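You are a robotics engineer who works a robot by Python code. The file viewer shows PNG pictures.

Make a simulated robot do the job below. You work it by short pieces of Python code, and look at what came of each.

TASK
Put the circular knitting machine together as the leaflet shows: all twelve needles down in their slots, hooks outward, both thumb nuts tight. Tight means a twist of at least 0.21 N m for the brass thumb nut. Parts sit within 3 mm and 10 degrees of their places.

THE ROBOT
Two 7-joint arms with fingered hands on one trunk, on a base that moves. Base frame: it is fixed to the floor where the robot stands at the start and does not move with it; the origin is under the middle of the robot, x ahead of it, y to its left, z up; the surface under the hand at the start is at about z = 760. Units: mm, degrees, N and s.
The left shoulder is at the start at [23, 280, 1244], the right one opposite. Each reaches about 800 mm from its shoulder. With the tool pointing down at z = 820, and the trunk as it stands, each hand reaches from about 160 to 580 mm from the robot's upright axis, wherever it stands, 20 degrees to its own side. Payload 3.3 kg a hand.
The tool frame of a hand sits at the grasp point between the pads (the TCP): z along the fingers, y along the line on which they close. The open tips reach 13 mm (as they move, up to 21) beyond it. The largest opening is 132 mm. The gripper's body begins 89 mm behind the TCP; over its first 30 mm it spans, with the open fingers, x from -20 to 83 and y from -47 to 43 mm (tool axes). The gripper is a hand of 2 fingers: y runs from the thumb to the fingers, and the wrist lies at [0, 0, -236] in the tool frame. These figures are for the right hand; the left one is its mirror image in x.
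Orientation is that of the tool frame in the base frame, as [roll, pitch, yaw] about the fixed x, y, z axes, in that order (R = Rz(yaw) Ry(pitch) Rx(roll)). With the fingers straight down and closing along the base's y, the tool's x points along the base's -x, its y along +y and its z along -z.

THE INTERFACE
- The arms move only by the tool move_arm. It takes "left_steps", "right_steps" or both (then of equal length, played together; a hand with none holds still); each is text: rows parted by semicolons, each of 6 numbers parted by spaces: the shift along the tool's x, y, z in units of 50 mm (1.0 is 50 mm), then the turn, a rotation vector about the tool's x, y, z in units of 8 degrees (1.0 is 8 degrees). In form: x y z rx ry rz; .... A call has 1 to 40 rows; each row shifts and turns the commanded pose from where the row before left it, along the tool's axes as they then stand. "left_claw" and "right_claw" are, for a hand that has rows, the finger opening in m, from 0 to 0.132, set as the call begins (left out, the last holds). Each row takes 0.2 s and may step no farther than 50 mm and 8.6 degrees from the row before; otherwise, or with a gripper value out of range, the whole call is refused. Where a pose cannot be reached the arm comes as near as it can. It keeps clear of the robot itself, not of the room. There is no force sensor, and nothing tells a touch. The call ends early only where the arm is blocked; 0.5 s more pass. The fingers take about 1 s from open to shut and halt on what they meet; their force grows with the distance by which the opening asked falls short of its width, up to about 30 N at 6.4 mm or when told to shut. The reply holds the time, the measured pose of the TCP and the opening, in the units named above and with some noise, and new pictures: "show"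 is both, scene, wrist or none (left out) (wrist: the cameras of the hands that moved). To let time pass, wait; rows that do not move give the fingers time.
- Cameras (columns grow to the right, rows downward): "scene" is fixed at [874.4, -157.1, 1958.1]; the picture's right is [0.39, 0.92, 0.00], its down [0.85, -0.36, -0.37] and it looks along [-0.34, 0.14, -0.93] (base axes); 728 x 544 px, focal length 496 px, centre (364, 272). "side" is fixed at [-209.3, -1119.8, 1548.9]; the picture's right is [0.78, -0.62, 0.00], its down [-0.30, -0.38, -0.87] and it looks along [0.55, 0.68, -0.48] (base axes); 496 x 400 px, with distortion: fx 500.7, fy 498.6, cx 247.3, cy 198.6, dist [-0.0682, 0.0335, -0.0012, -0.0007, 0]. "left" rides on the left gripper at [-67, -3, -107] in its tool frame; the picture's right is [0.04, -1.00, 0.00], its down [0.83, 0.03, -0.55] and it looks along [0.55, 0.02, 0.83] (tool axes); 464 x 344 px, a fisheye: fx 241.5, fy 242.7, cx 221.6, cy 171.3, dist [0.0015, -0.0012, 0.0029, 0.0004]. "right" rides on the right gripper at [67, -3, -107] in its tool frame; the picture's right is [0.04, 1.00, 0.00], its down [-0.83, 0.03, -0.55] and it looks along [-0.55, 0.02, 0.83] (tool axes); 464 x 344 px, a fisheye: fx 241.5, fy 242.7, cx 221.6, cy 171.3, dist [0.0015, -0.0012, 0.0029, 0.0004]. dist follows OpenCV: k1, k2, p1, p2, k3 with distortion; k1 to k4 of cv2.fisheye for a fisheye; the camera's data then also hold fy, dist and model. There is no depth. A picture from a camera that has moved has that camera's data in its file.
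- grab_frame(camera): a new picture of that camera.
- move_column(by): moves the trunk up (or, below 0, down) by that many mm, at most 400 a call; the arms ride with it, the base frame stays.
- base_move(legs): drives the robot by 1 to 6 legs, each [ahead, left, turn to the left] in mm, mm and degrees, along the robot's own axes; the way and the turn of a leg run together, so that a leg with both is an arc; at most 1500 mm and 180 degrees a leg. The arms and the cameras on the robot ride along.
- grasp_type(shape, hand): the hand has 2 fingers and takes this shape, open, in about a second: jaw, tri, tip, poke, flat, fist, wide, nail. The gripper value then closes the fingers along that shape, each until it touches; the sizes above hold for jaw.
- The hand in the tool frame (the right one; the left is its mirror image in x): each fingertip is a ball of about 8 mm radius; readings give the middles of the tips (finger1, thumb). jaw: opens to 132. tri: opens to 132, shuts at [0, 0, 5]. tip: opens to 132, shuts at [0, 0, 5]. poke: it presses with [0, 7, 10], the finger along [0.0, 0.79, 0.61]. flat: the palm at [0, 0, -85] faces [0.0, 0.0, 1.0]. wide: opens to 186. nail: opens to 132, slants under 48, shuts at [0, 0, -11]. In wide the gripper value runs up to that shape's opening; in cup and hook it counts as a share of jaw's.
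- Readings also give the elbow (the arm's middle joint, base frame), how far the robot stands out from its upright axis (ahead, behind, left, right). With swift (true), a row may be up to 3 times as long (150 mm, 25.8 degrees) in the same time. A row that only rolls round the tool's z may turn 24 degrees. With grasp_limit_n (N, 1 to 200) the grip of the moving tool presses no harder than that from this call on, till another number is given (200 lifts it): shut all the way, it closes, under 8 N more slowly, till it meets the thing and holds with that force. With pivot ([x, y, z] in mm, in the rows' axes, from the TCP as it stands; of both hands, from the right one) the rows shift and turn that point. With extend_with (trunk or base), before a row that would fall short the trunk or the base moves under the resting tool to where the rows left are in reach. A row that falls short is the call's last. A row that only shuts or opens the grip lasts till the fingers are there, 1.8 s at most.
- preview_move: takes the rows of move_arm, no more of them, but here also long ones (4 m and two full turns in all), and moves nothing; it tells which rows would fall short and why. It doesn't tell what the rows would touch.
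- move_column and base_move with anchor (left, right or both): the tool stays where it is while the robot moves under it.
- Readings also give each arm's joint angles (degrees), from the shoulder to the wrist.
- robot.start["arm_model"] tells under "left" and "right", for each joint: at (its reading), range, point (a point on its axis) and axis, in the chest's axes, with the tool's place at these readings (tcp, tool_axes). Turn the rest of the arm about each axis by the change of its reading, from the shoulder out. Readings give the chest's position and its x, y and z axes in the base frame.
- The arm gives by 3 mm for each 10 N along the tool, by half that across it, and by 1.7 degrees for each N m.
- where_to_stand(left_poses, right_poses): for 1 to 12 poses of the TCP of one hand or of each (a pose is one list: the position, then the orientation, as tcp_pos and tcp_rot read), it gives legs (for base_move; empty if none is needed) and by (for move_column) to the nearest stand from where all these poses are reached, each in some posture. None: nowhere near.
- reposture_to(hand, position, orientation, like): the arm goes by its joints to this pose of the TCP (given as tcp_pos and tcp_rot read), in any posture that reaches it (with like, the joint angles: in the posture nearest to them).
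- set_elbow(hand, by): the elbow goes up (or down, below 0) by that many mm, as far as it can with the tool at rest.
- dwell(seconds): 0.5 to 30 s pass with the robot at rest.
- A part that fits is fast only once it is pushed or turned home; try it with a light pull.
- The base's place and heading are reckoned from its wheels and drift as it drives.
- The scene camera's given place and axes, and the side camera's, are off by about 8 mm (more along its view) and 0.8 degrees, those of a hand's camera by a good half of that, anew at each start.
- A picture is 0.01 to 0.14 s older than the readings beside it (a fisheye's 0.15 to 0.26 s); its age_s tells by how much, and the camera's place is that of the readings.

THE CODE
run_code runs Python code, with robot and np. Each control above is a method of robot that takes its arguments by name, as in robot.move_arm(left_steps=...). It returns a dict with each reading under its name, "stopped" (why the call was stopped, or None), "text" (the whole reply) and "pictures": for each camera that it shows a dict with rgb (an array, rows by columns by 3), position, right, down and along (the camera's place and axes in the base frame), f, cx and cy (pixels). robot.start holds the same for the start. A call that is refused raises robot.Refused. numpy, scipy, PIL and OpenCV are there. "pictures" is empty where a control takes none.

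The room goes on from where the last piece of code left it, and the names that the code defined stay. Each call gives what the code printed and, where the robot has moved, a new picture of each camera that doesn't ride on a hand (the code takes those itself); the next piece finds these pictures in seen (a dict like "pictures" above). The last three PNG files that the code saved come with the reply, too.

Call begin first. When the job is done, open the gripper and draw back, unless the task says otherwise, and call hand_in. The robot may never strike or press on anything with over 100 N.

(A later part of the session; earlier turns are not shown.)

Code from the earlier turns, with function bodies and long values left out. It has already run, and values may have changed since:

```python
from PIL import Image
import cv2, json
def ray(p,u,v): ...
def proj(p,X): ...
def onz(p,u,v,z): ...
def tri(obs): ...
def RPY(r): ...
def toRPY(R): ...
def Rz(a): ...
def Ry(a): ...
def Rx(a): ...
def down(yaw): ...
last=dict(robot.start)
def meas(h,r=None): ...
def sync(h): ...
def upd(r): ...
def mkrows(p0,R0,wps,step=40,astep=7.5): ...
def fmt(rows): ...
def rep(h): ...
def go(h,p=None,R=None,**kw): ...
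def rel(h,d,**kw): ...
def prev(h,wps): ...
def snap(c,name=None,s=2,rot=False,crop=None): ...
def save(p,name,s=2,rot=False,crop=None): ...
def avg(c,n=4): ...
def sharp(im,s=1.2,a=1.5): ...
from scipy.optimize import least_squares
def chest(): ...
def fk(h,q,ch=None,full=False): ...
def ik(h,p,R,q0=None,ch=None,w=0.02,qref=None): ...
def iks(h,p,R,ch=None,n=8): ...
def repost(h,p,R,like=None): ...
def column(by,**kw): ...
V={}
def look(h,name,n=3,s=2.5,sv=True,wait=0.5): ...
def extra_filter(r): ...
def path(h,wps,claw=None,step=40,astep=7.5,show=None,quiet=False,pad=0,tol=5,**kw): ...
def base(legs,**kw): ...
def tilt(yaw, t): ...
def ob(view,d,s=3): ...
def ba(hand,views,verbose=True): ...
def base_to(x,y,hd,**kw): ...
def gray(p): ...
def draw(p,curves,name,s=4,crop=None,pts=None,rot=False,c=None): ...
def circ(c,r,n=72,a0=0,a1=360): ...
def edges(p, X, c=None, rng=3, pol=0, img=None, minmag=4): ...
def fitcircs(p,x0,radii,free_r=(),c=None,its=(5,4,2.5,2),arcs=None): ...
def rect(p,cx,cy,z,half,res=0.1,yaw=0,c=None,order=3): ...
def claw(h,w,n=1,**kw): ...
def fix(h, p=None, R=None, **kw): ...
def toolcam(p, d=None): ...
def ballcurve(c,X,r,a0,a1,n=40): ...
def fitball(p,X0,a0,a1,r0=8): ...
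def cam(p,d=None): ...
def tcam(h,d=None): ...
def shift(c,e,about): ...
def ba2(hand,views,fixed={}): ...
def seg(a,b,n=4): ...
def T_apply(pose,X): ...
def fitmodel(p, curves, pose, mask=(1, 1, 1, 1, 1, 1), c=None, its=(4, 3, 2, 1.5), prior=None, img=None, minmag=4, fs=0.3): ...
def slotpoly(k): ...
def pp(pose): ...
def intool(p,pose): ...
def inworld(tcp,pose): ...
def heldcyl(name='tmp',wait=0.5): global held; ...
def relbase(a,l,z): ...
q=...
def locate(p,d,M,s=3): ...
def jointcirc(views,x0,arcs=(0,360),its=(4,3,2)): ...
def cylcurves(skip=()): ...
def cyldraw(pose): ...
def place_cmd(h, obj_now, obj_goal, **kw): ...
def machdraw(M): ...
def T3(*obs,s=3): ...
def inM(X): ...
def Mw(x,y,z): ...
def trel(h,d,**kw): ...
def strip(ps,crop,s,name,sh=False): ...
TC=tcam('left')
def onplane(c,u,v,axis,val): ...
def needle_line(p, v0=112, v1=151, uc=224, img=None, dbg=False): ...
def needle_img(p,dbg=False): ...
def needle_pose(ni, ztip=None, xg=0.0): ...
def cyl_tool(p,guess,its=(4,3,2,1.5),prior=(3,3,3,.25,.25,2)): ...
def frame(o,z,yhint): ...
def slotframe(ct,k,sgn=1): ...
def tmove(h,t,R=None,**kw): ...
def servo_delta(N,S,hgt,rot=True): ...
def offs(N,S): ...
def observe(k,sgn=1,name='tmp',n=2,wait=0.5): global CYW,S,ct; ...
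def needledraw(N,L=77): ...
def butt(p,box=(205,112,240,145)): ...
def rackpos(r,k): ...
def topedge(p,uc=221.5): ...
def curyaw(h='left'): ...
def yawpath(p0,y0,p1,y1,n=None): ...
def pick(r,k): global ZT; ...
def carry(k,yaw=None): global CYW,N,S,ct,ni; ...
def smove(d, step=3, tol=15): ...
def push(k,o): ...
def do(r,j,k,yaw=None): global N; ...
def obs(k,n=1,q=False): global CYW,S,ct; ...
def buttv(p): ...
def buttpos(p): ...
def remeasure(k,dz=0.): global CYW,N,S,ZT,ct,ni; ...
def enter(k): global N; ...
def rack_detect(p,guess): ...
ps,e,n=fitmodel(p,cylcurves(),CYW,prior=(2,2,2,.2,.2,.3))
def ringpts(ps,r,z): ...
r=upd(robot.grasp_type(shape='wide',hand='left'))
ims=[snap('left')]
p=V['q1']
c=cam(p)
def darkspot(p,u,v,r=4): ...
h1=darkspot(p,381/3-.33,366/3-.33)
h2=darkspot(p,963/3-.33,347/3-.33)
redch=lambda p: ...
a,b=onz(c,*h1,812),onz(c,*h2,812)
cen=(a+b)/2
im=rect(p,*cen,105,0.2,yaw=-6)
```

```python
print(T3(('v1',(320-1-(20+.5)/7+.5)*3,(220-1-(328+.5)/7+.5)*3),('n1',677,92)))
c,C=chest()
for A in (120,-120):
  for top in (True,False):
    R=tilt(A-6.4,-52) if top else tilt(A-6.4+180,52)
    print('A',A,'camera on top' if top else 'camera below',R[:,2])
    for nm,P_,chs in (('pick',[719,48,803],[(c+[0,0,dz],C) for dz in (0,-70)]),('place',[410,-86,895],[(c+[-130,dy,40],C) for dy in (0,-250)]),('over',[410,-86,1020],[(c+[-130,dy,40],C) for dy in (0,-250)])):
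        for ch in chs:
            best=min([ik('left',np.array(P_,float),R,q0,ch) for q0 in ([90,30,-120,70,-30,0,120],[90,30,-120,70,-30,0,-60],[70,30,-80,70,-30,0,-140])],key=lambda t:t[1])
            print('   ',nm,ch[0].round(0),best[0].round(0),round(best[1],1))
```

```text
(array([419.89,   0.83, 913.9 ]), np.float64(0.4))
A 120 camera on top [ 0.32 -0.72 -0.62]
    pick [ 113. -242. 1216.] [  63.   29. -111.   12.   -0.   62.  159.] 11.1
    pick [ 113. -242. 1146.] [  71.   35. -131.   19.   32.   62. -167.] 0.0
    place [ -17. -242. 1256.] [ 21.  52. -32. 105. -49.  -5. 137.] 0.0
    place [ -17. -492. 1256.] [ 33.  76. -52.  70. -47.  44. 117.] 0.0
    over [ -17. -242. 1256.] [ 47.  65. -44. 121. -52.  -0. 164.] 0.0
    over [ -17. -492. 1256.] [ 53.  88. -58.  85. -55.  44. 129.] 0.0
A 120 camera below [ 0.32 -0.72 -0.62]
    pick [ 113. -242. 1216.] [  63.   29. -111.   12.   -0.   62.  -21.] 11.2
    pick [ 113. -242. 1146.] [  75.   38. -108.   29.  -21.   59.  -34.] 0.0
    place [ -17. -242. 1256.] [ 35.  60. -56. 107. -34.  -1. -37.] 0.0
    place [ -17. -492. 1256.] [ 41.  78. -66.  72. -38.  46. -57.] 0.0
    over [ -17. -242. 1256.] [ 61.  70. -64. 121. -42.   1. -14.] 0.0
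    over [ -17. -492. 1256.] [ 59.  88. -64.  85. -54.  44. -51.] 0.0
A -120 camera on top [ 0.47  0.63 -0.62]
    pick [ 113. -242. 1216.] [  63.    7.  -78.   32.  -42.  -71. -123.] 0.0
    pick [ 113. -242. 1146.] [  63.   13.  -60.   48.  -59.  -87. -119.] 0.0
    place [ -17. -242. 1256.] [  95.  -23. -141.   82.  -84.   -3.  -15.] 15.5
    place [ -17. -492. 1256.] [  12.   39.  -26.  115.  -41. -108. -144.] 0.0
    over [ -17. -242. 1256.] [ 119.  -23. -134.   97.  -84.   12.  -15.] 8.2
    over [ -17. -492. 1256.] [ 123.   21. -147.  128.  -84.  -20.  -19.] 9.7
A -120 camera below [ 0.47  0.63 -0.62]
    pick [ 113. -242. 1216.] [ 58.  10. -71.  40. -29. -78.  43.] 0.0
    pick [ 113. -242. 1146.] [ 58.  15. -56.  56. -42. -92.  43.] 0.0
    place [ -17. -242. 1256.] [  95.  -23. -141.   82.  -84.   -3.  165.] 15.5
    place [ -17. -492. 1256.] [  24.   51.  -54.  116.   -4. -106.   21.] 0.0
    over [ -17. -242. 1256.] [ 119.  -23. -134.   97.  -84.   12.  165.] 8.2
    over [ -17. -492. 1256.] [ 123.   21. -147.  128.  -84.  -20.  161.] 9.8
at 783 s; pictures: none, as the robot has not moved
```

```python
r=upd(robot.grasp_type(shape='jaw',hand='left'))
go('left',[640,-60,1000],tilt(-6,20),step=30)
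go('left',[690,-250,960],tilt(-8,28),step=25)
go('left',[700,-320,925],tilt(-12,28),step=15)
p=look('left','lf1',sv=False,n=5)
def leafrect(p,name,res=0.35):
    o=np.array([678.,-128,765]);ey=np.array([-0.085,-0.996,0]);ez=np.array([0.5,-0.043,0.865])
    a=np.arange(-10,440,res);b=np.arange(300,-10,-res);A,B=np.meshgrid(a,b)
    X=o+A.reshape(-1,1)*ey+B.reshape(-1,1)*ez;uv=proj(cam(p),X).astype(np.float32)
    im=cv2.remap(sharp(p['rgb'],0.9,1.0),uv[:,0].reshape(A.shape),uv[:,1].reshape(A.shape),cv2.INTER_CUBIC);Image.fromarray(im).save(name+'.png')
leafrect(p,'a',0.3)
save(sharp(p['rgb'],0.9,1),'b',8,True,(130,50,310,190))
```

```text
left pos [640.7 -61.2 999.6] rot [-179.9  -20.2   -5.9] err [ 0.7 -1.2 -0.4] aerr [ 0.07 -0.21  0.13] open 131.2 q [ 116.   28. -114.   93.  -68.    3.   66.] t 785.4
left pos [ 693.7 -250.   959. ] rot [-179.8  -28.    -7.9] err [ 3.7 -0.  -1. ] aerr [ 0.17 -0.02  0.19] open 131.2 q [ 104.   -8. -117.   54.  -61.    1.   65.] t 788.3
PROBLEM None ["left hand out of reach, approached as far as the arm can: row 6 (row 6: the arm would meet the robot's body; short by 13.0 mm and 1.0 degrees)"]
left pos [ 701.8 -305.6  931. ] rot [-179.6  -28.   -11.1] err [ 1.8 14.4  6. ] aerr [ 0.35 -0.07  1.09] open 131.2 q [ 74. -17. -39.  28. -47. -65. -10.] t 792.2
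Traceback (most recent call last):
  File "code92", line 5, in <module>
    go('left',[700,-320,925],tilt(-12,28),step=15)
    ~~^^^^^^^^^^^^^^^^^^^^^^^^^^^^^^^^^^^^^^^^^^^^
  File "code3", line 62, in go
    def go(h,p=None,R=None,**kw): return path(h,[(p,R)],**kw)
                                         ~~~~^^^^^^^^^^^^^^^^
  File "code15", line 27, in path
    print('PROBLEM',r['stopped'],extra); rep(h); sync(h); raise RuntimeError('move fell short')
                                                          ^^^^^^^^^^^^^^^^^^^^^^^^^^^^^^^^^^^^^
RuntimeError: move fell short
at 792 s; pictures: scene, side
```

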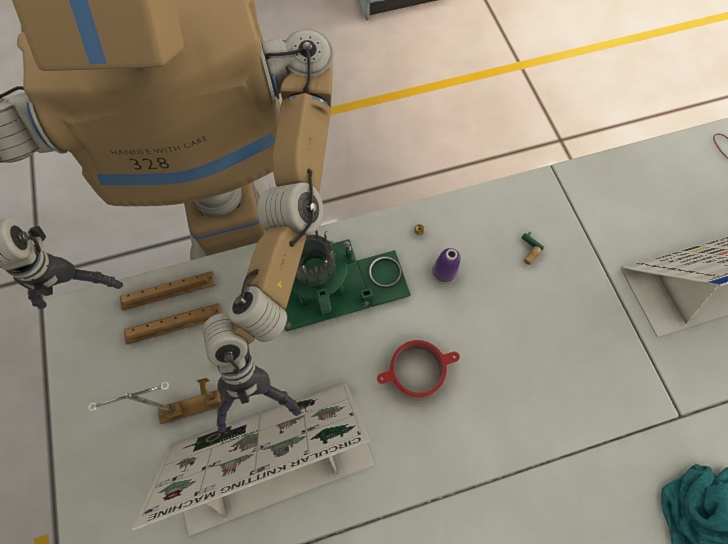

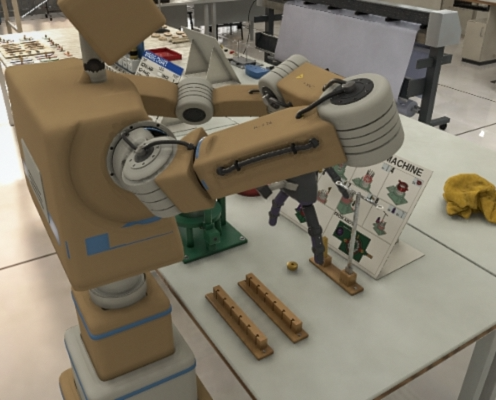

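```python
print(last['left_elbow'])
p=look('left','lf1',sv=False,n=5)
def leafrect(p,name,res=0.35):
    o=np.array([678.,-128,765]);ey=np.array([-0.085,-0.996,0]);ez=np.array([0.5,-0.043,0.865])
    a=np.arange(-10,440,res);b=np.arange(300,-10,-res);A,B=np.meshgrid(a,b)
    X=o+A.reshape(-1,1)*ey+B.reshape(-1,1)*ez;uv=proj(cam(p),X).astype(np.float32)
    im=cv2.remap(sharp(p['rgb'],0.9,1.0),uv[:,0].reshape(A.shape),uv[:,1].reshape(A.shape),cv2.INTER_CUBIC);Image.fromarray(im).save(name+'.png')
leafrect(p,'a',0.3)
save(sharp(p['rgb'],0.9,1),'b',8,True,(110,30,300,200))
```

```text
[416.7, -98.7, 1161.4]
at 793 s; pictures: scene, side, a.png, b.png
```

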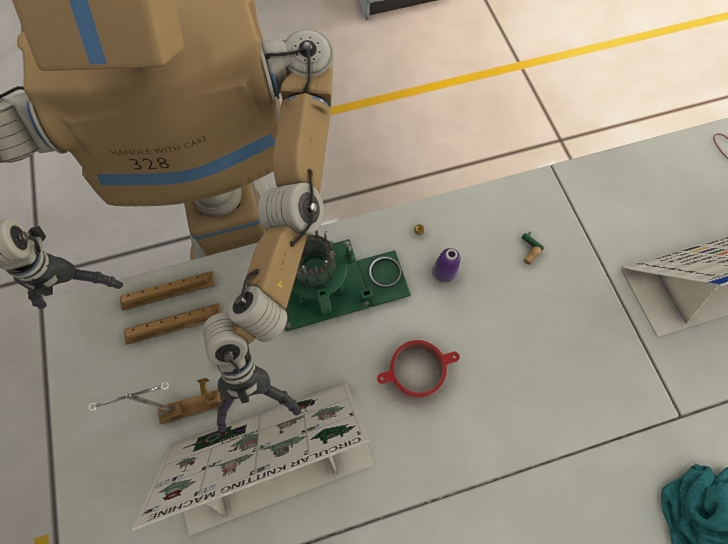

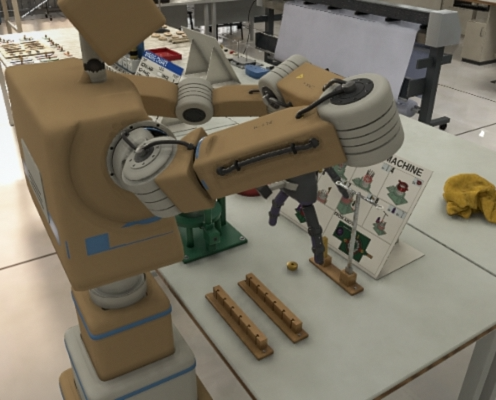

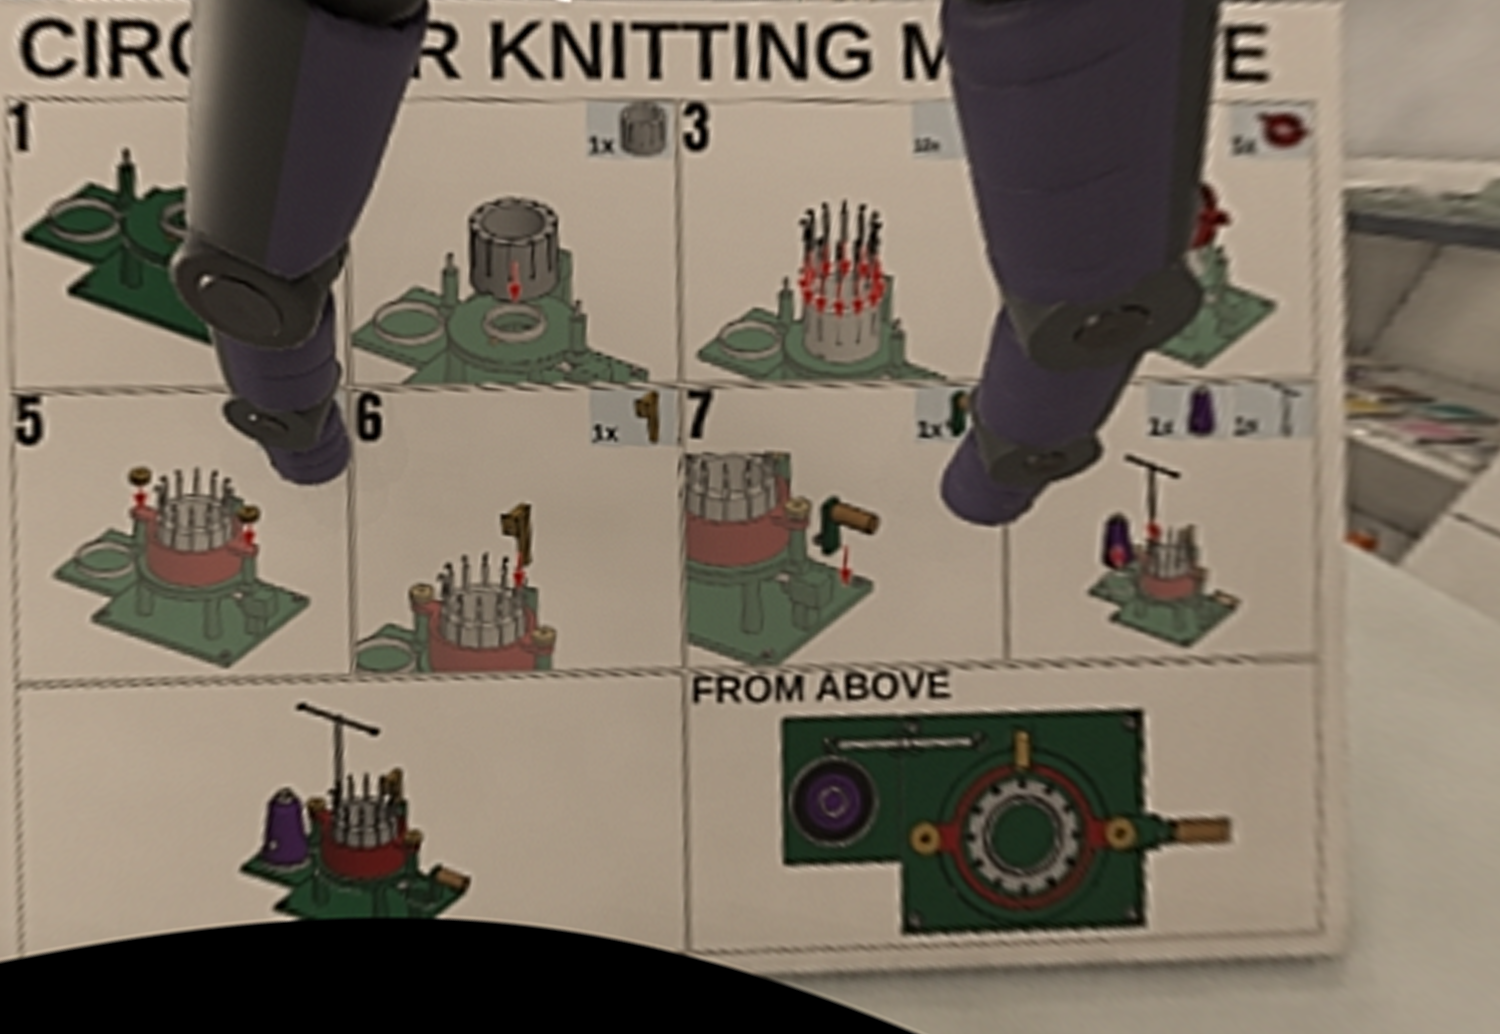

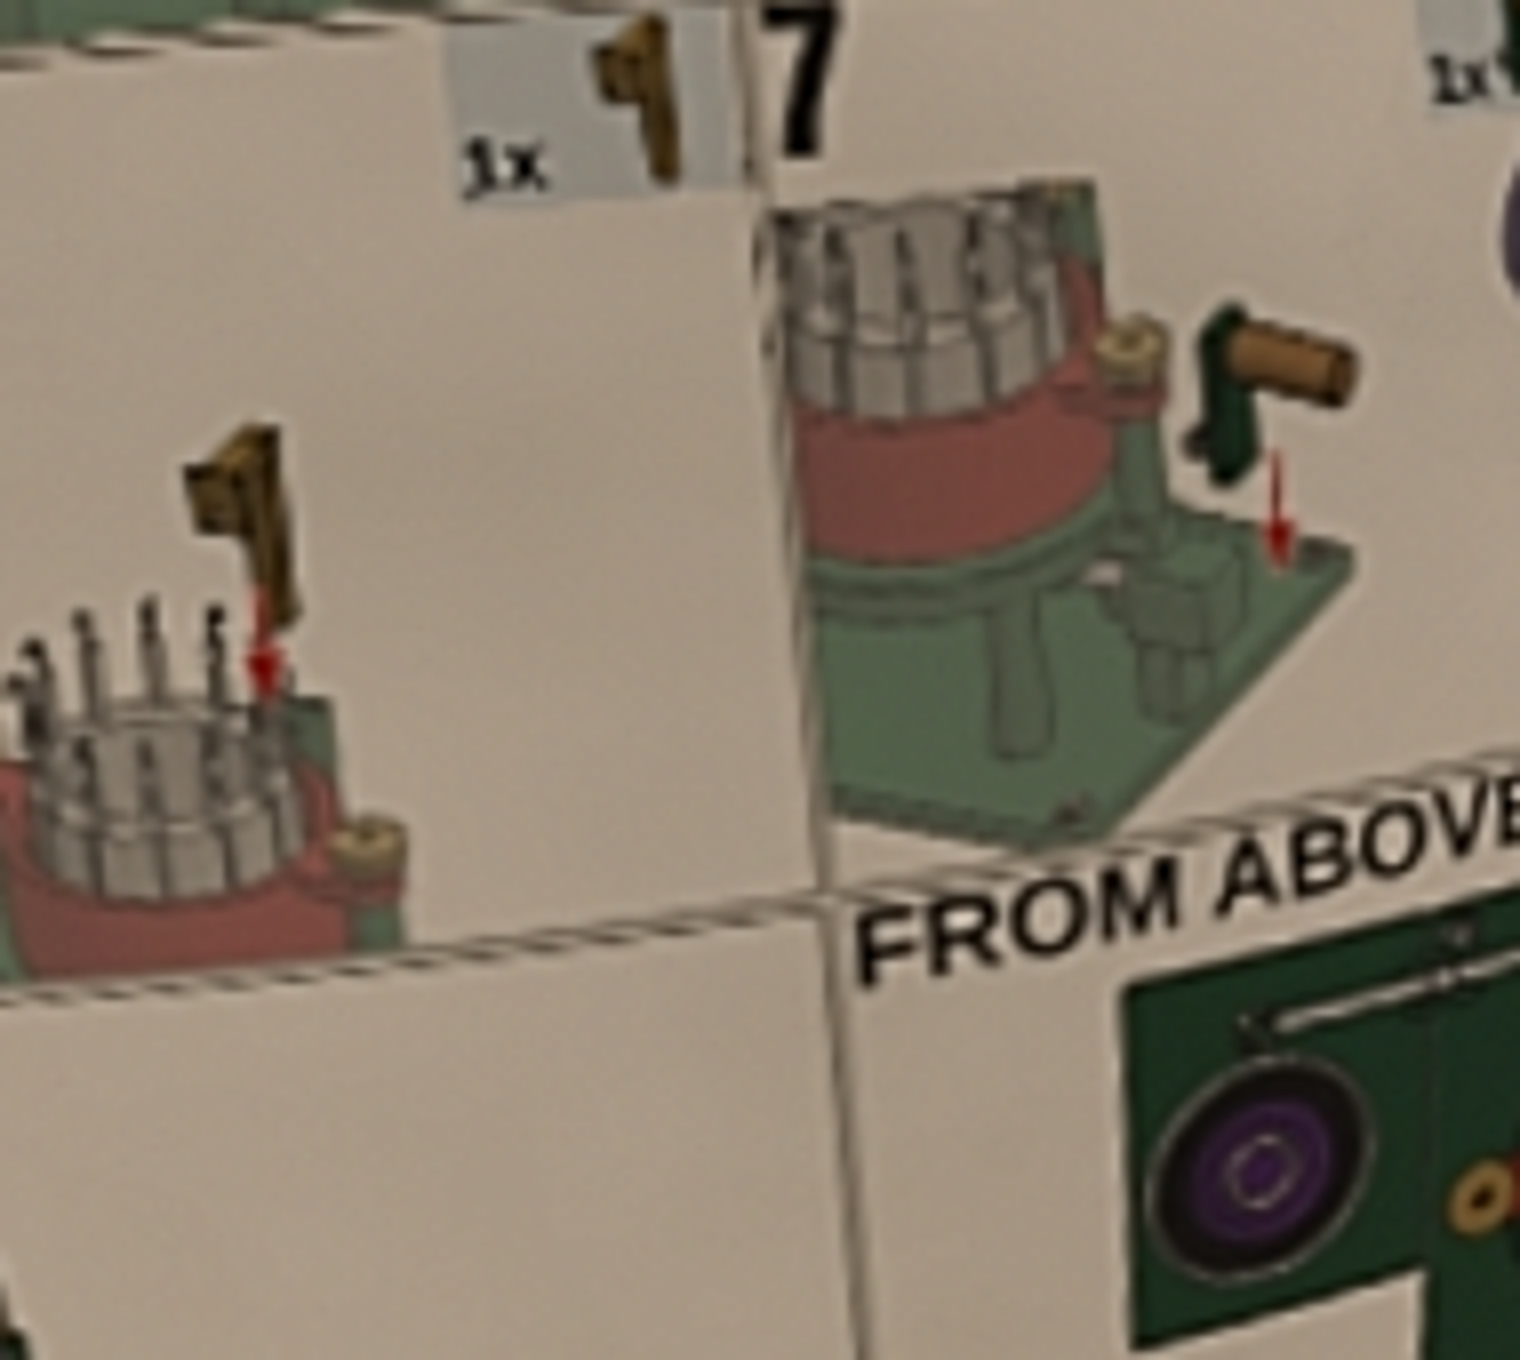

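```python
go('left',[670,-220,990],tilt(-8,25),step=20);print(last['left_elbow'])
go('left',[620,-20,1030],tilt(-6,12),step=25);print(last['left_elbow'])
r=upd(robot.set_elbow(hand='left',by=120));print(r['left_elbow'],r['left_joint angles'])
r=base_to(112,-150,-7)
A=125;RG=tilt(A-6.45,-52)
q,e=ik('left',np.array([719,48,803.]),RG,[70,35,-110,30,0,60,150]);print(q,e)
prev('left',[([640,100,1000],down(60)),([680,90,950],tilt(A-6.45,-20)),([700,85,880],RG),([719,48,803],RG)])
```

```text
PROBLEM None ["left hand out of reach, approached as far as the arm can: row 6 (row 6: the arm would meet the robot's body; short by 12.0 mm and 0.0 degrees)"]
left pos [ 674.3 -230.4  982.1] rot [179.6 -25.5  -8.7] err [  4.3 -10.4  -7.9] aerr [-0.43 -0.44 -0.87] open 131.2 q [  65.  -17.    1.   52.  -86. -103.    4.] t 794.2
Traceback (most recent call last):
  File "code94", line 2, in <module>
    go('left',[670,-220,990],tilt(-8,25),step=20);print(last['left_elbow'])
    ~~^^^^^^^^^^^^^^^^^^^^^^^^^^^^^^^^^^^^^^^^^^^
  File "code3", line 62, in go
    def go(h,p=None,R=None,**kw): return path(h,[(p,R)],**kw)
                                         ~~~~^^^^^^^^^^^^^^^^
  File "code15", line 27, in path
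    print('PROBLEM',r['stopped'],extra); rep(h); sync(h); raise RuntimeError('move fell short')
                                                          ^^^^^^^^^^^^^^^^^^^^^^^^^^^^^^^^^^^^^
RuntimeError: move fell short
at 794 s; pictures: scene, side
```

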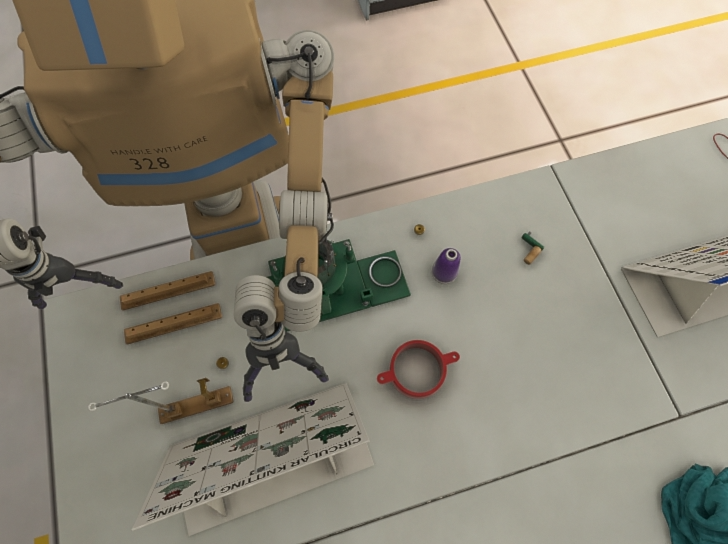

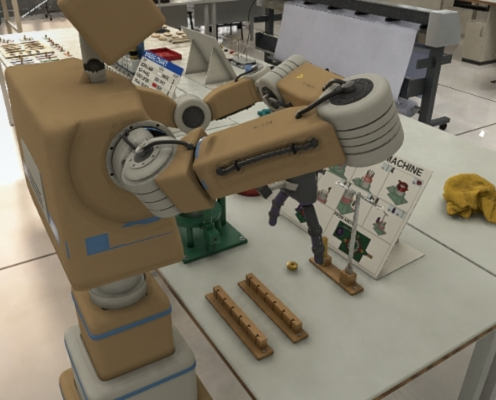

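```python
print(last['left_elbow'])
column(130);print(last['left_elbow'])
r=upd(robot.set_elbow(hand='left',by=150));print(r['left_elbow'],r['left_joint angles'],extra_filter(r));sync('left')
```

```text
[412.0, -82.5, 1120.7]
None [110.2, -243.0, 1348.5] [[0.9926, -0.121, -0.0068], [0.121, 0.9926, 0.0014], [0.0066, -0.0022, 1.0]] [-630.0, 131.0]
left pos [ 673.2 -230.1 1112.3] rot [179.8 -25.3  -8.6] err [0. 0. 0.] aerr [0. 0. 0.] open 131.2 q [  59.  -18.   -0.   60.  -70. -105.  -12.] t 796.3
right pos [ 352.2 -545.2 1148. ] rot [179.8   0.  173.1] err [0. 0. 0.] aerr [0. 0. 0.] open 131.8 q [121.  46. -99. 136. -83.  24.  90.] t 796.3
[401.1, -82.8, 1231.5]
[407.7, -80.0, 1250.4] [63.6, -17.1, 0.0, 53.2, -81.2, -102.8, 0.0] ['left hand out of reach, approached as far as the arm can: row 1']
at 797 s; pictures: scene, side
```

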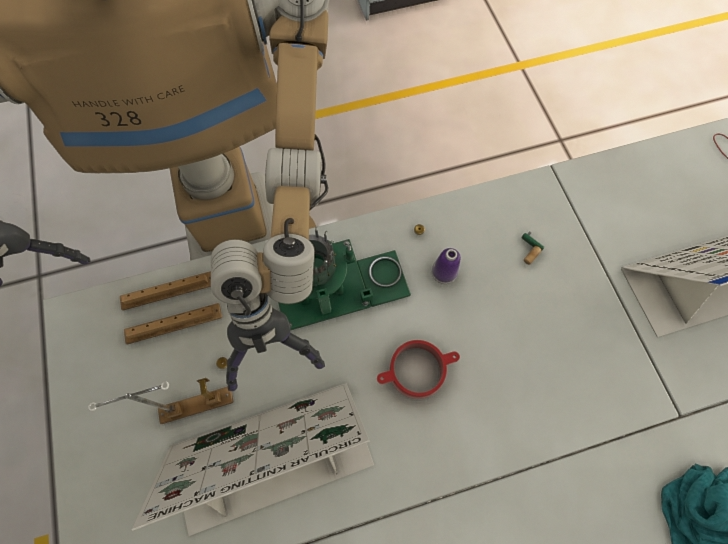

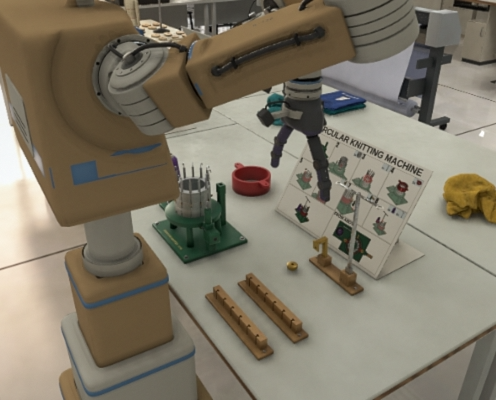

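```python
q,e=ik('left',np.array([600,0,1140.]),tilt(-6,10),[115,30,-115,90,-70,5,60]);print(q,e)
try:
    repost('left',[600,0,1140],tilt(-6,10),q)
except robot.Refused as ex: print(ex)
print(last['left_elbow'])
```

```text
[ 123.18   32.74 -124.45   93.8   -67.45   17.68   59.67] 0.001264453094559544
left pos [ 600.     0.3 1140.8] rot [179.9 -10.1  -6.2] err [0.  0.3 0.8] aerr [-0.11 -0.09 -0.22] open 131.2 q [ 123.   34. -123.   95.  -68.   17.   60.] t 801.0
[395.5, 149.7, 1473.5]
at 801 s; pictures: scene, side
```

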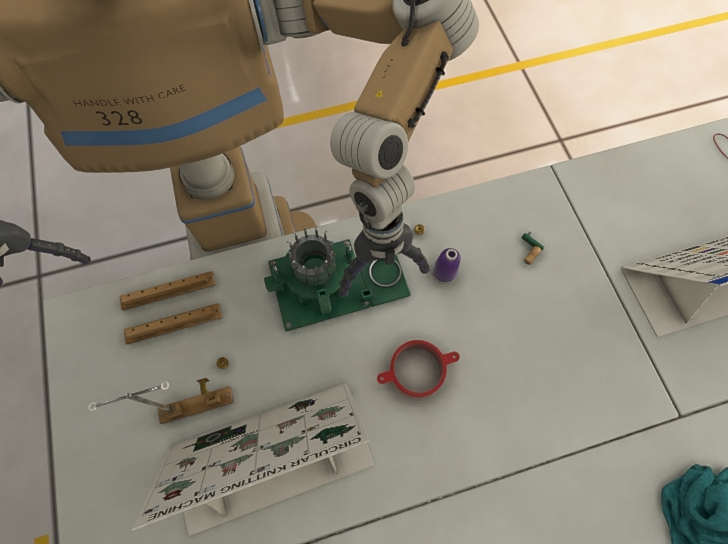

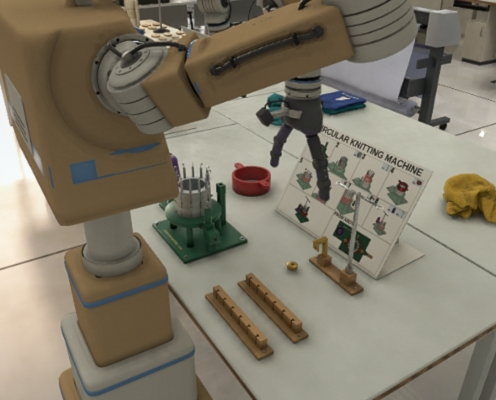

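```python
r=base_to(112,-150,-7)
column(-140)
A=125;RG=tilt(A-6.45,-52)
for P_ in ([719,48,803.],[719,48,880.]):
    q,e=ik('left',np.array(P_),RG,[70,35,-110,30,0,60,150]);print(q,e,fk('left',q,full=True)[2][3])
prev('left',[([630,90,1000],down(50)),([670,80,950],tilt(90,-20)),([705,70,890],RG),([719,48,803],RG)])
```

```text
None [] [106.8, -148.9, -6.9] [481.0, 304.0, 499.0, 530.0]
left pos [ 608.3   92.7 1140.4] rot [179.8 -10.1  -6.1] err [0. 0. 0.] aerr [0. 0. 0.] open 131.2 q [ 123.   34. -123.   95.  -68.   17.   60.] t 802.6
right pos [ 359.8 -451.1 1149.1] rot [-179.9   -0.2  173. ] err [0. 0. 0.] aerr [0. 0. 0.] open 131.8 q [121.  45. -99. 136. -84.  25.  90.] t 802.6
None [120.4, -151.8, 1208.2] [[0.9924, -0.1205, -0.0255], [0.1206, 0.9927, 0.0001], [0.0253, -0.0032, 0.9997]] [-490.0, 271.0]
left pos [ 606.9   91.4 1001.1] rot [179.9 -10.1  -6.1] err [0. 0. 0.] aerr [0. 0. 0.] open 131.2 q [ 113.   38. -103.   93.  -84.    9.   56.] t 804.9
right pos [ 359.3 -453.4 1009.6] rot [-180.    -0.1  173. ] err [0. 0. 0.] aerr [0. 0. 0.] open 131.8 q [122.  46. -99. 137. -83.  25.  91.] t 804.9
[ 60.09  31.07 -66.38  32.5  -45.52  27.39 120.1 ] 0.0018686538790656576 [ 413.96  225.17 1082.08]
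[ 60.69  40.09 -55.02  53.57 -54.46  14.81 127.42] 0.0007844608360664908 [ 401.3   268.78 1101.43]
every row is in reach
left fingertips at the last pose, as now bent (base frame): [[787.0, 80.0, 799.0], [657.0, 9.0, 799.0]]
at 805 s; pictures: scene, side
```

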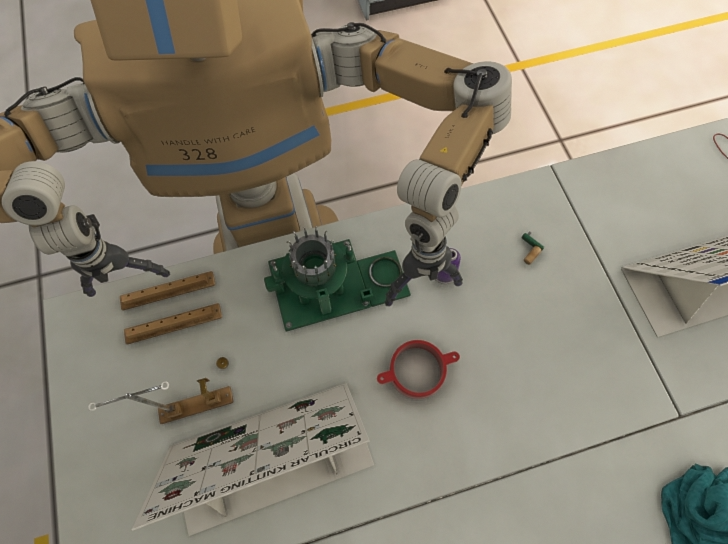

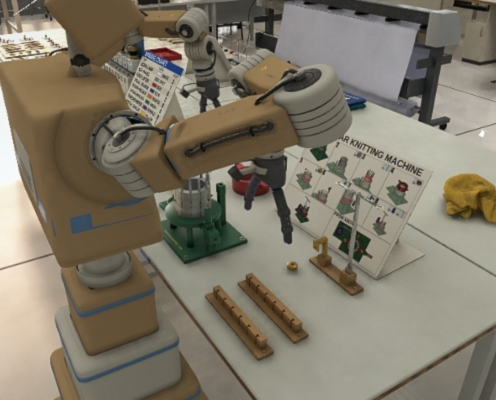

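```python
r=upd(robot.grasp_type(shape='wide',hand='left'))
path('left',[([630,90,1000],down(50)),([670,80,950],tilt(90,-20)),([712,56,880],RG)],claw=152,step=25,astep=6)
print(last['left_elbow'])
p=look('left','q2',sv=False)
RO,RI,RH=62.7,56.4,52.
def ringcurves():
    cs=[]
    for a0,a1 in ((-77,77),(103,257)): cs.append((circ([0,0,0],RO,40,a0,a1),0))
    cs.append((circ([0,0,0],RI,90),0))
    for s_ in (1,-1):
        cs.append((circ([0,87.15*s_,0],3.5,10),0))
        for x in (11.8,-11.8): cs.append((seg([x,66*s_,0],[x,86*s_,0],6),0))
        cs.append((circ([0,87.15*s_,0],11.8,10,0,180*s_),0))
    return cs
def ringdraw(ps): return [(T_apply(ps,X),(0,255,0)) for X,_ in ringcurves()]+[(T_apply(ps,circ([0,0,-RH],RI)),(0,160,255))]
redimg=lambda p:p['rgb'][:,:,0].astype(np.float32)-0.6*p['rgb'][:,:,1]
RP=(np.array([718.3,47.8,812.7]),Rz(-6.45))
RP,e,n=fitmodel(p,ringcurves(),RP,its=(8,6,4,3,2,1.5),img=redimg(p),prior=(10,10,5,.3,.3,2));print(pp(RP),e,n)
draw(p,ringdraw(RP),'a',3);
```

```text
left pos [714.5  55.9 878.7] rot [-179.9   51.9  118.4] err [ 2.5 -0.1 -1.3] aerr [ 0.06  0.1  -0.23] open 152.2 q [ 69.  48. -81.  64. -36.  24. 145.] t 811.6
[396.7, 292.3, 1132.4]
[719.76  48.68 813.71   1.56   1.12  -6.08] 0.2152046702797188 184
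at 812 s; pictures: scene, side, a.png
```

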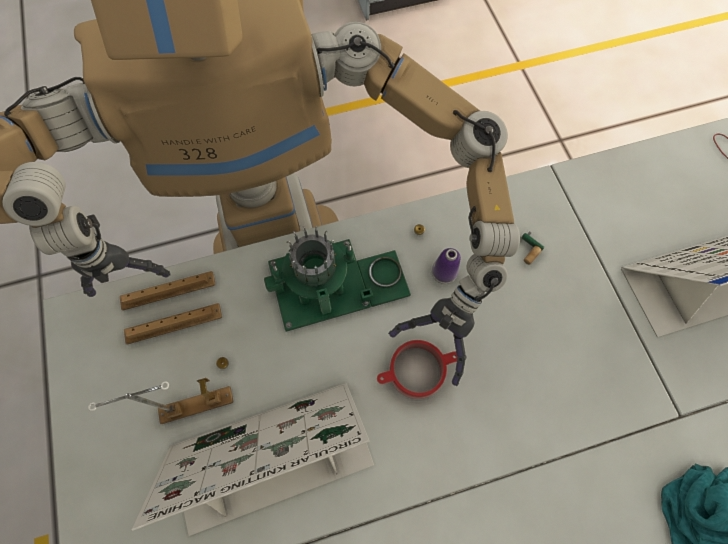

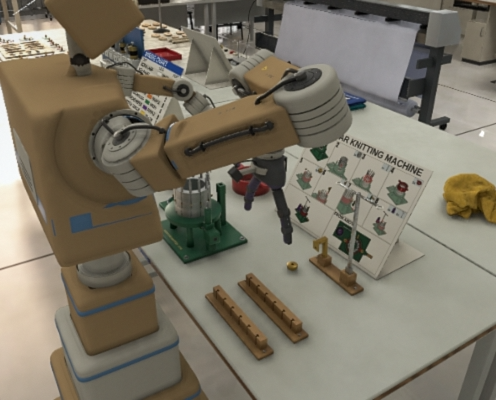

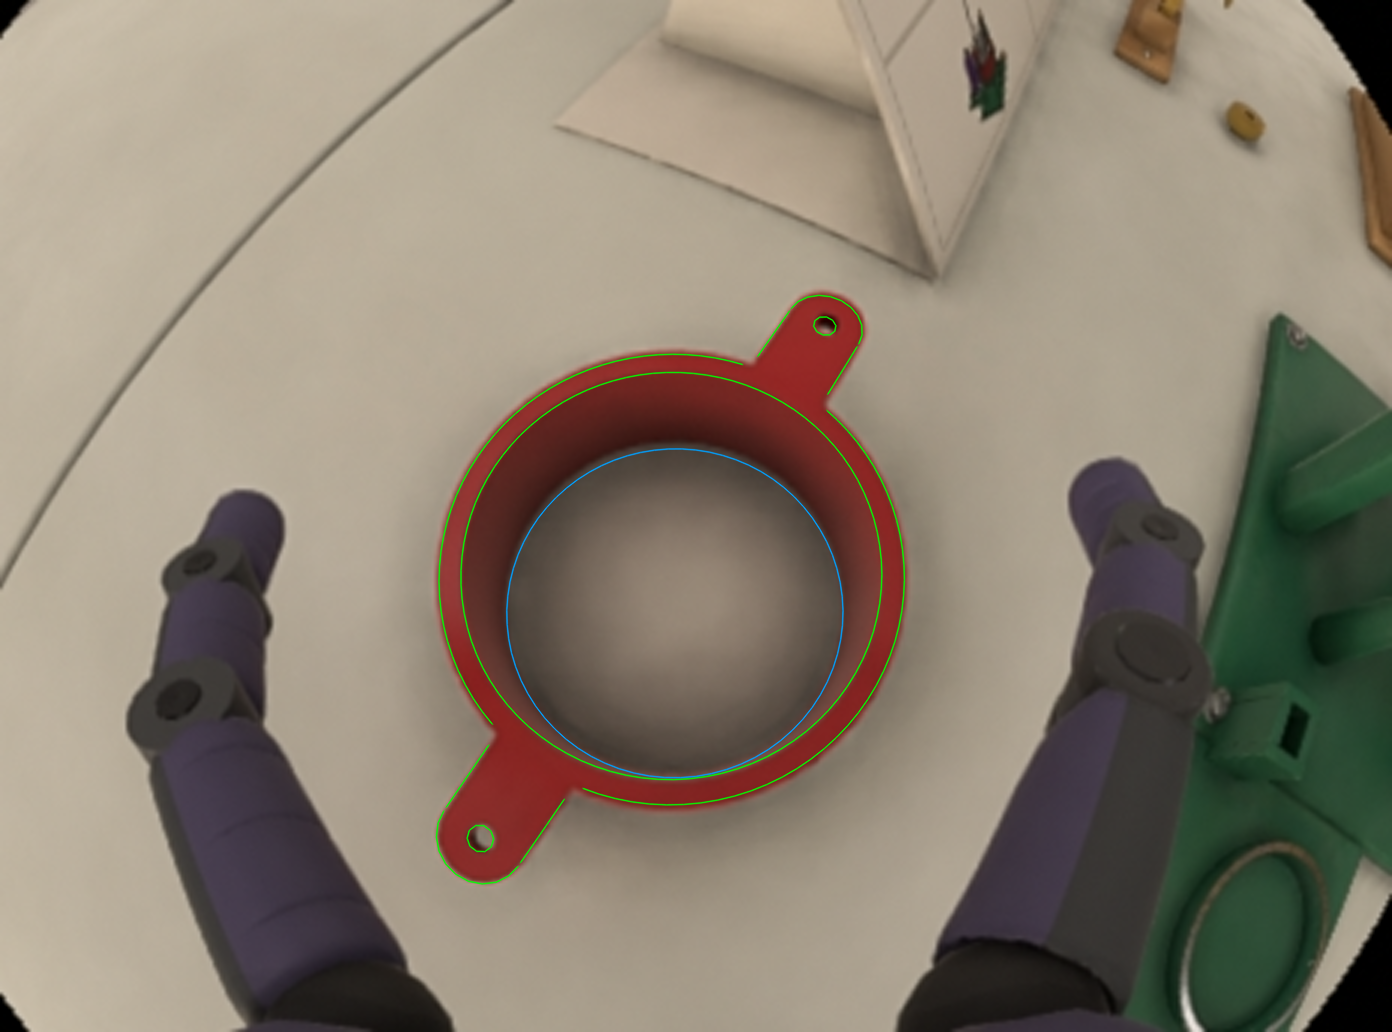

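```python
RD=dict(RO=62.7,RI=56.4,LW=11.8,LE=11.8,HR=3.5,RH=52.)
def ringcurves(D=None,bottom=True):
    D=D or RD;cs=[]
    for a0,a1 in ((-76,76),(104,256)): cs.append((circ([0,0,0],D['RO'],40,a0,a1),0))
    cs.append((circ([0,0,0],D['RI'],90),0))
    for s_ in (1,-1):
        cs.append((circ([0,87.15*s_,0],D['HR'],10),0))
        for x in (D['LW'],-D['LW']): cs.append((seg([x,66*s_,0],[x,86*s_,0],6),0))
        cs.append((circ([0,87.15*s_,0],D['LE'],10,0,180*s_),0))
    if bottom: cs.append((circ([0,0,-D['RH']],D['RI'],60),0))
    return cs
def ringdraw(ps): return [(T_apply(ps,X),(0,255,0)) for X,_ in ringcurves()]
keys=list(RD);x=np.r_[[RD[k] for k in keys],718.3,47.8,812.7,-6.45,719.7,48.7,813.7,-6.1]
for rg in (3,2,1.5):
    D=dict(zip(keys,x));E=[]
    for j,v in enumerate(('q1','q2')):
        ps=(x[6+4*j:9+4*j],Rz(x[9+4*j]))
        E.append([edges(V[v],T_apply(ps,X),rng=rg,minmag=5) for X,_ in ringcurves(D)])
    def f(x):
        D=dict(zip(keys,x));res=[]
        for j,v in enumerate(('q1','q2')):
            ps=(x[6+4*j:9+4*j],Rz(x[9+4*j]));c=cam(V[v])
            for (X,_),e in zip(ringcurves(D),E[j]):
                uv=proj(c,T_apply(ps,X));res+=[(uv[i]-q)@n for i,q,n,w in e]
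        return np.array(res)
    s=least_squares(f,x,loss='cauchy',f_scale=.25);x=s.x
print(x,np.median(np.abs(s.fun)))
RD=dict(zip(keys,x));RP=(x[10:13],Rz(x[13]))
for v,j in (('q1',6),('q2',10)):
    ps,e,n=fitmodel(V[v],ringcurves(),(x[j:j+3],Rz(x[j+3])),its=(2,1.5),minmag=5);print(pp(ps),e,n)
draw(V['q2'],ringdraw(RP),'a',6,(135,90,315,300));
```

```text
[ 63.16  56.3   11.96  11.68   3.18  51.03 718.    47.72 812.83  -6.48 719.4   49.4  814.04  -6.4 ] 0.1117489660773633
[717.92  47.67 812.98   0.06   0.12  -6.44] 0.10266655445697795 252
[719.36  49.42 813.96  -0.07  -0.17  -6.41] 0.1084096250701106 270
at 812 s; pictures: a.png
```

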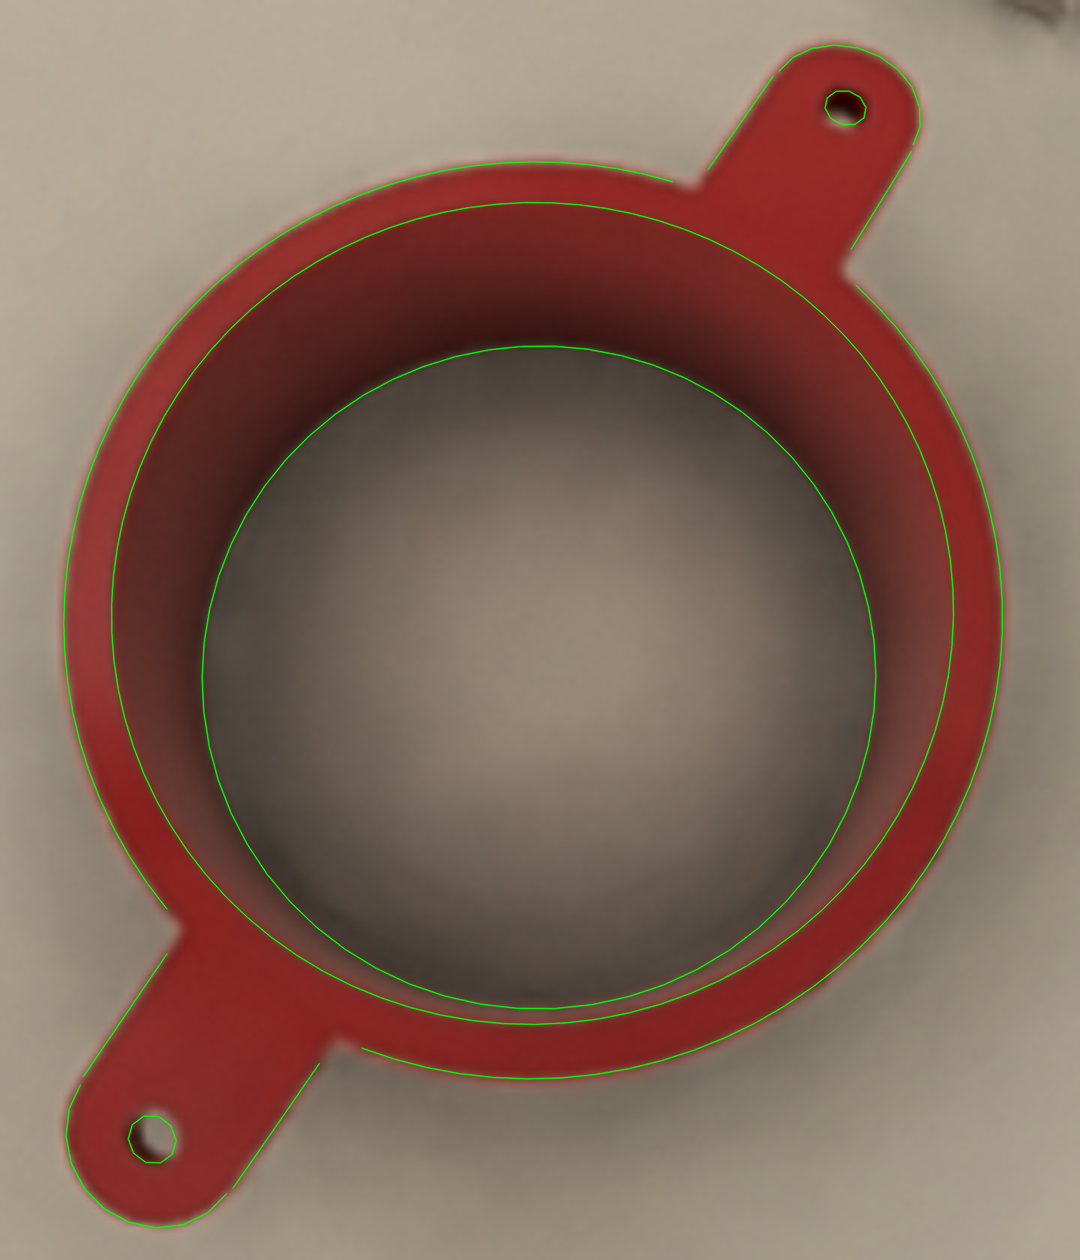

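```python
zt=RG[:,2]
tgt=RP[0]+[0,0,-16]-zt*5.5+zt*[1,1,0]*1.2
fix('left',tgt+[0,0,30],RG,step=12)
fix('left',tgt,RG,step=8)
def ringobs(name='tmp',guess=None,prior=None,bottom=True,its=(5,4,3,2,1.5)):
    global RP,rheld
    p=look('left',name,sv=False,n=2)
    g=intool(p,RP) if guess is None else guess
    rheld,e,n=fitmodel(p,ringcurves(bottom=bottom),g,c=TC,its=its,minmag=4,prior=prior);RP=inworld(p['tcp'],rheld)
    print('ring world',pp(RP),'tool',rheld[0],round(e,2),n,last['left_opening'],last['left_fingertips']);return p
p=ringobs('q3')
print('tipmid-centre',meas('left')[0]+meas('left')[1]@[0,-0.4,5.5]-RP[0])
draw(p,ringdraw(RP),'a',3);
```

```text
left pos [717.5  51.2 832.2] rot [179.8  52.2 118.7] err [-0.28 -1.17  0.77] aerr [-0.12 -0.2   0.31] open 152.2 q [ 64.  42. -82.  55. -31.  26. 141.] t 813.5
left pos [718.4  54.2 801.3] rot [179.8  52.2 118.7] err [ 0.62  1.83 -0.13] aerr [-0.12 -0.2   0.31] open 152.2 q [ 62.  38. -83.  46. -29.  31. 138.] t 815.1
ring world [719.76  49.26 812.82  -0.12  -0.03  -6.33] tool [-12.08  -1.16  -3.07] 0.1 258 152.2 [[-0.7, 83.9, -1.4], [-0.6, -85.0, -1.1]]
tipmid-centre [  0.39   0.94 -14.79]
at 816 s; pictures: scene, side, a.png
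```

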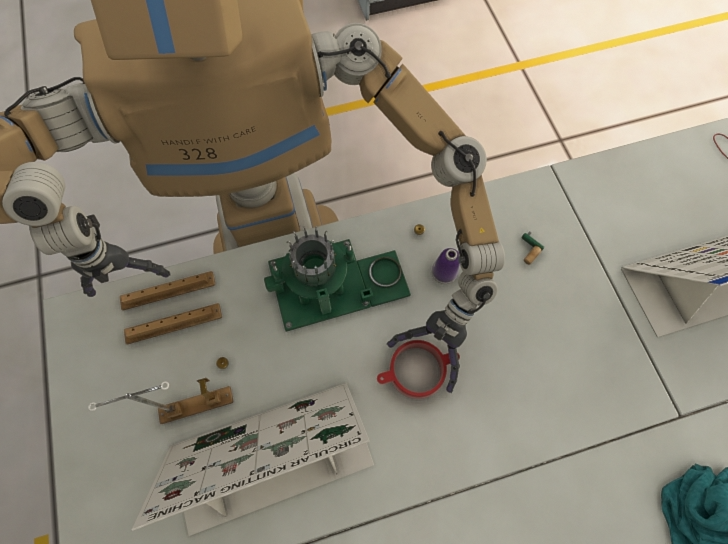

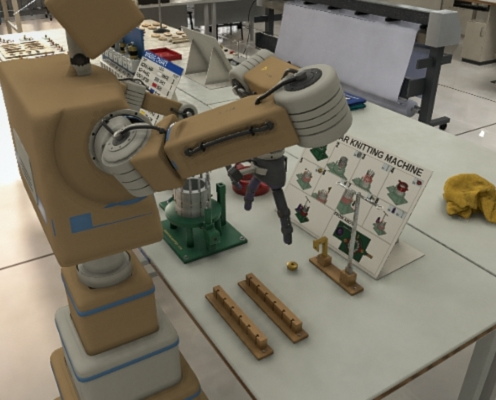

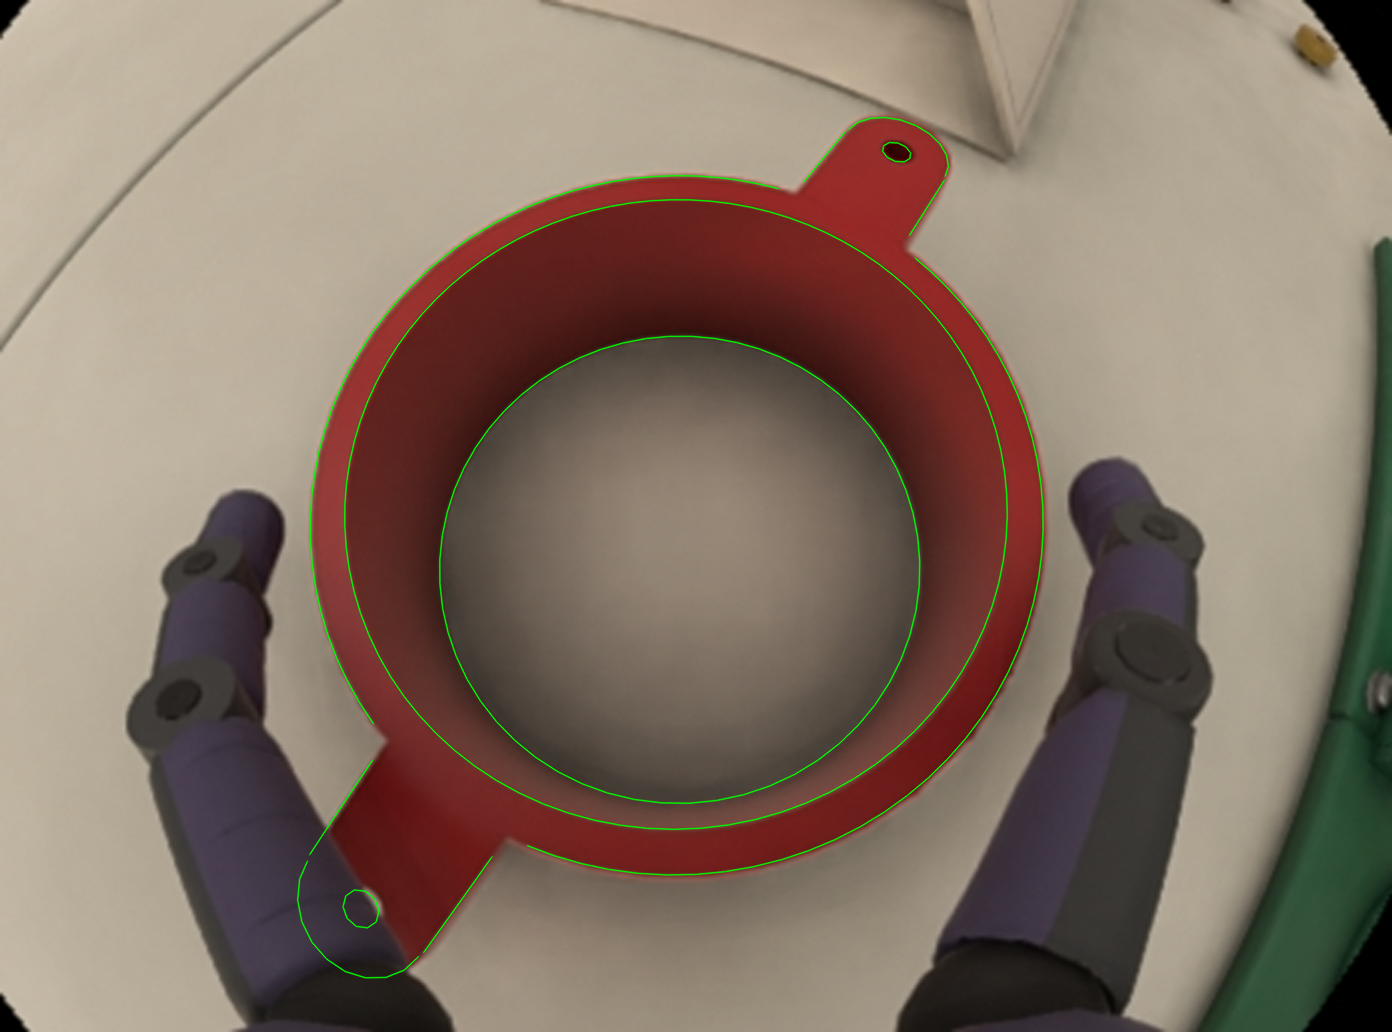

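```python
rel('left',[0.2,-1.8,-0.8],step=3,quiet=True)
claw('left',134,2)
claw('left',0,3)
p=ringobs('q4')
rel('left',[0,0,20],step=5)
p=ringobs('q5',guess=rheld)
draw(p,ringdraw(RP),'a',3);
```

```text
open 132.5 [[0.5, 76.1, 4.0], [-0.4, -76.2, 3.3]]  
open 128.0 [[-0.7, 69.7, 6.3], [-0.2, -69.5, 5.6]]  
ring world [719.9   47.78 813.1   -0.15  -0.09  -5.85] tool [-12.31   0.3   -3.53] 0.09 254 127.5 [[-0.7, 69.7, 6.3], [-0.2, -69.5, 5.6]]
left pos [717.3  51.9 819.9] rot [179.9  52.  118.6] err [-0.68  1.33 -0.73] aerr [ 0.03 -0.05  0.13] open 127.4 q [ 63.  41. -82.  51. -31.  28. 139.] t 820.4
ring world [719.76  48.01 831.12   1.     1.01  -6.02] tool [-12.05   0.33  -3.12] 0.08 265 127.4 [[-0.7, 69.7, 6.3], [-0.2, -69.5, 5.6]]
at 821 s; pictures: scene, side, a.png
```

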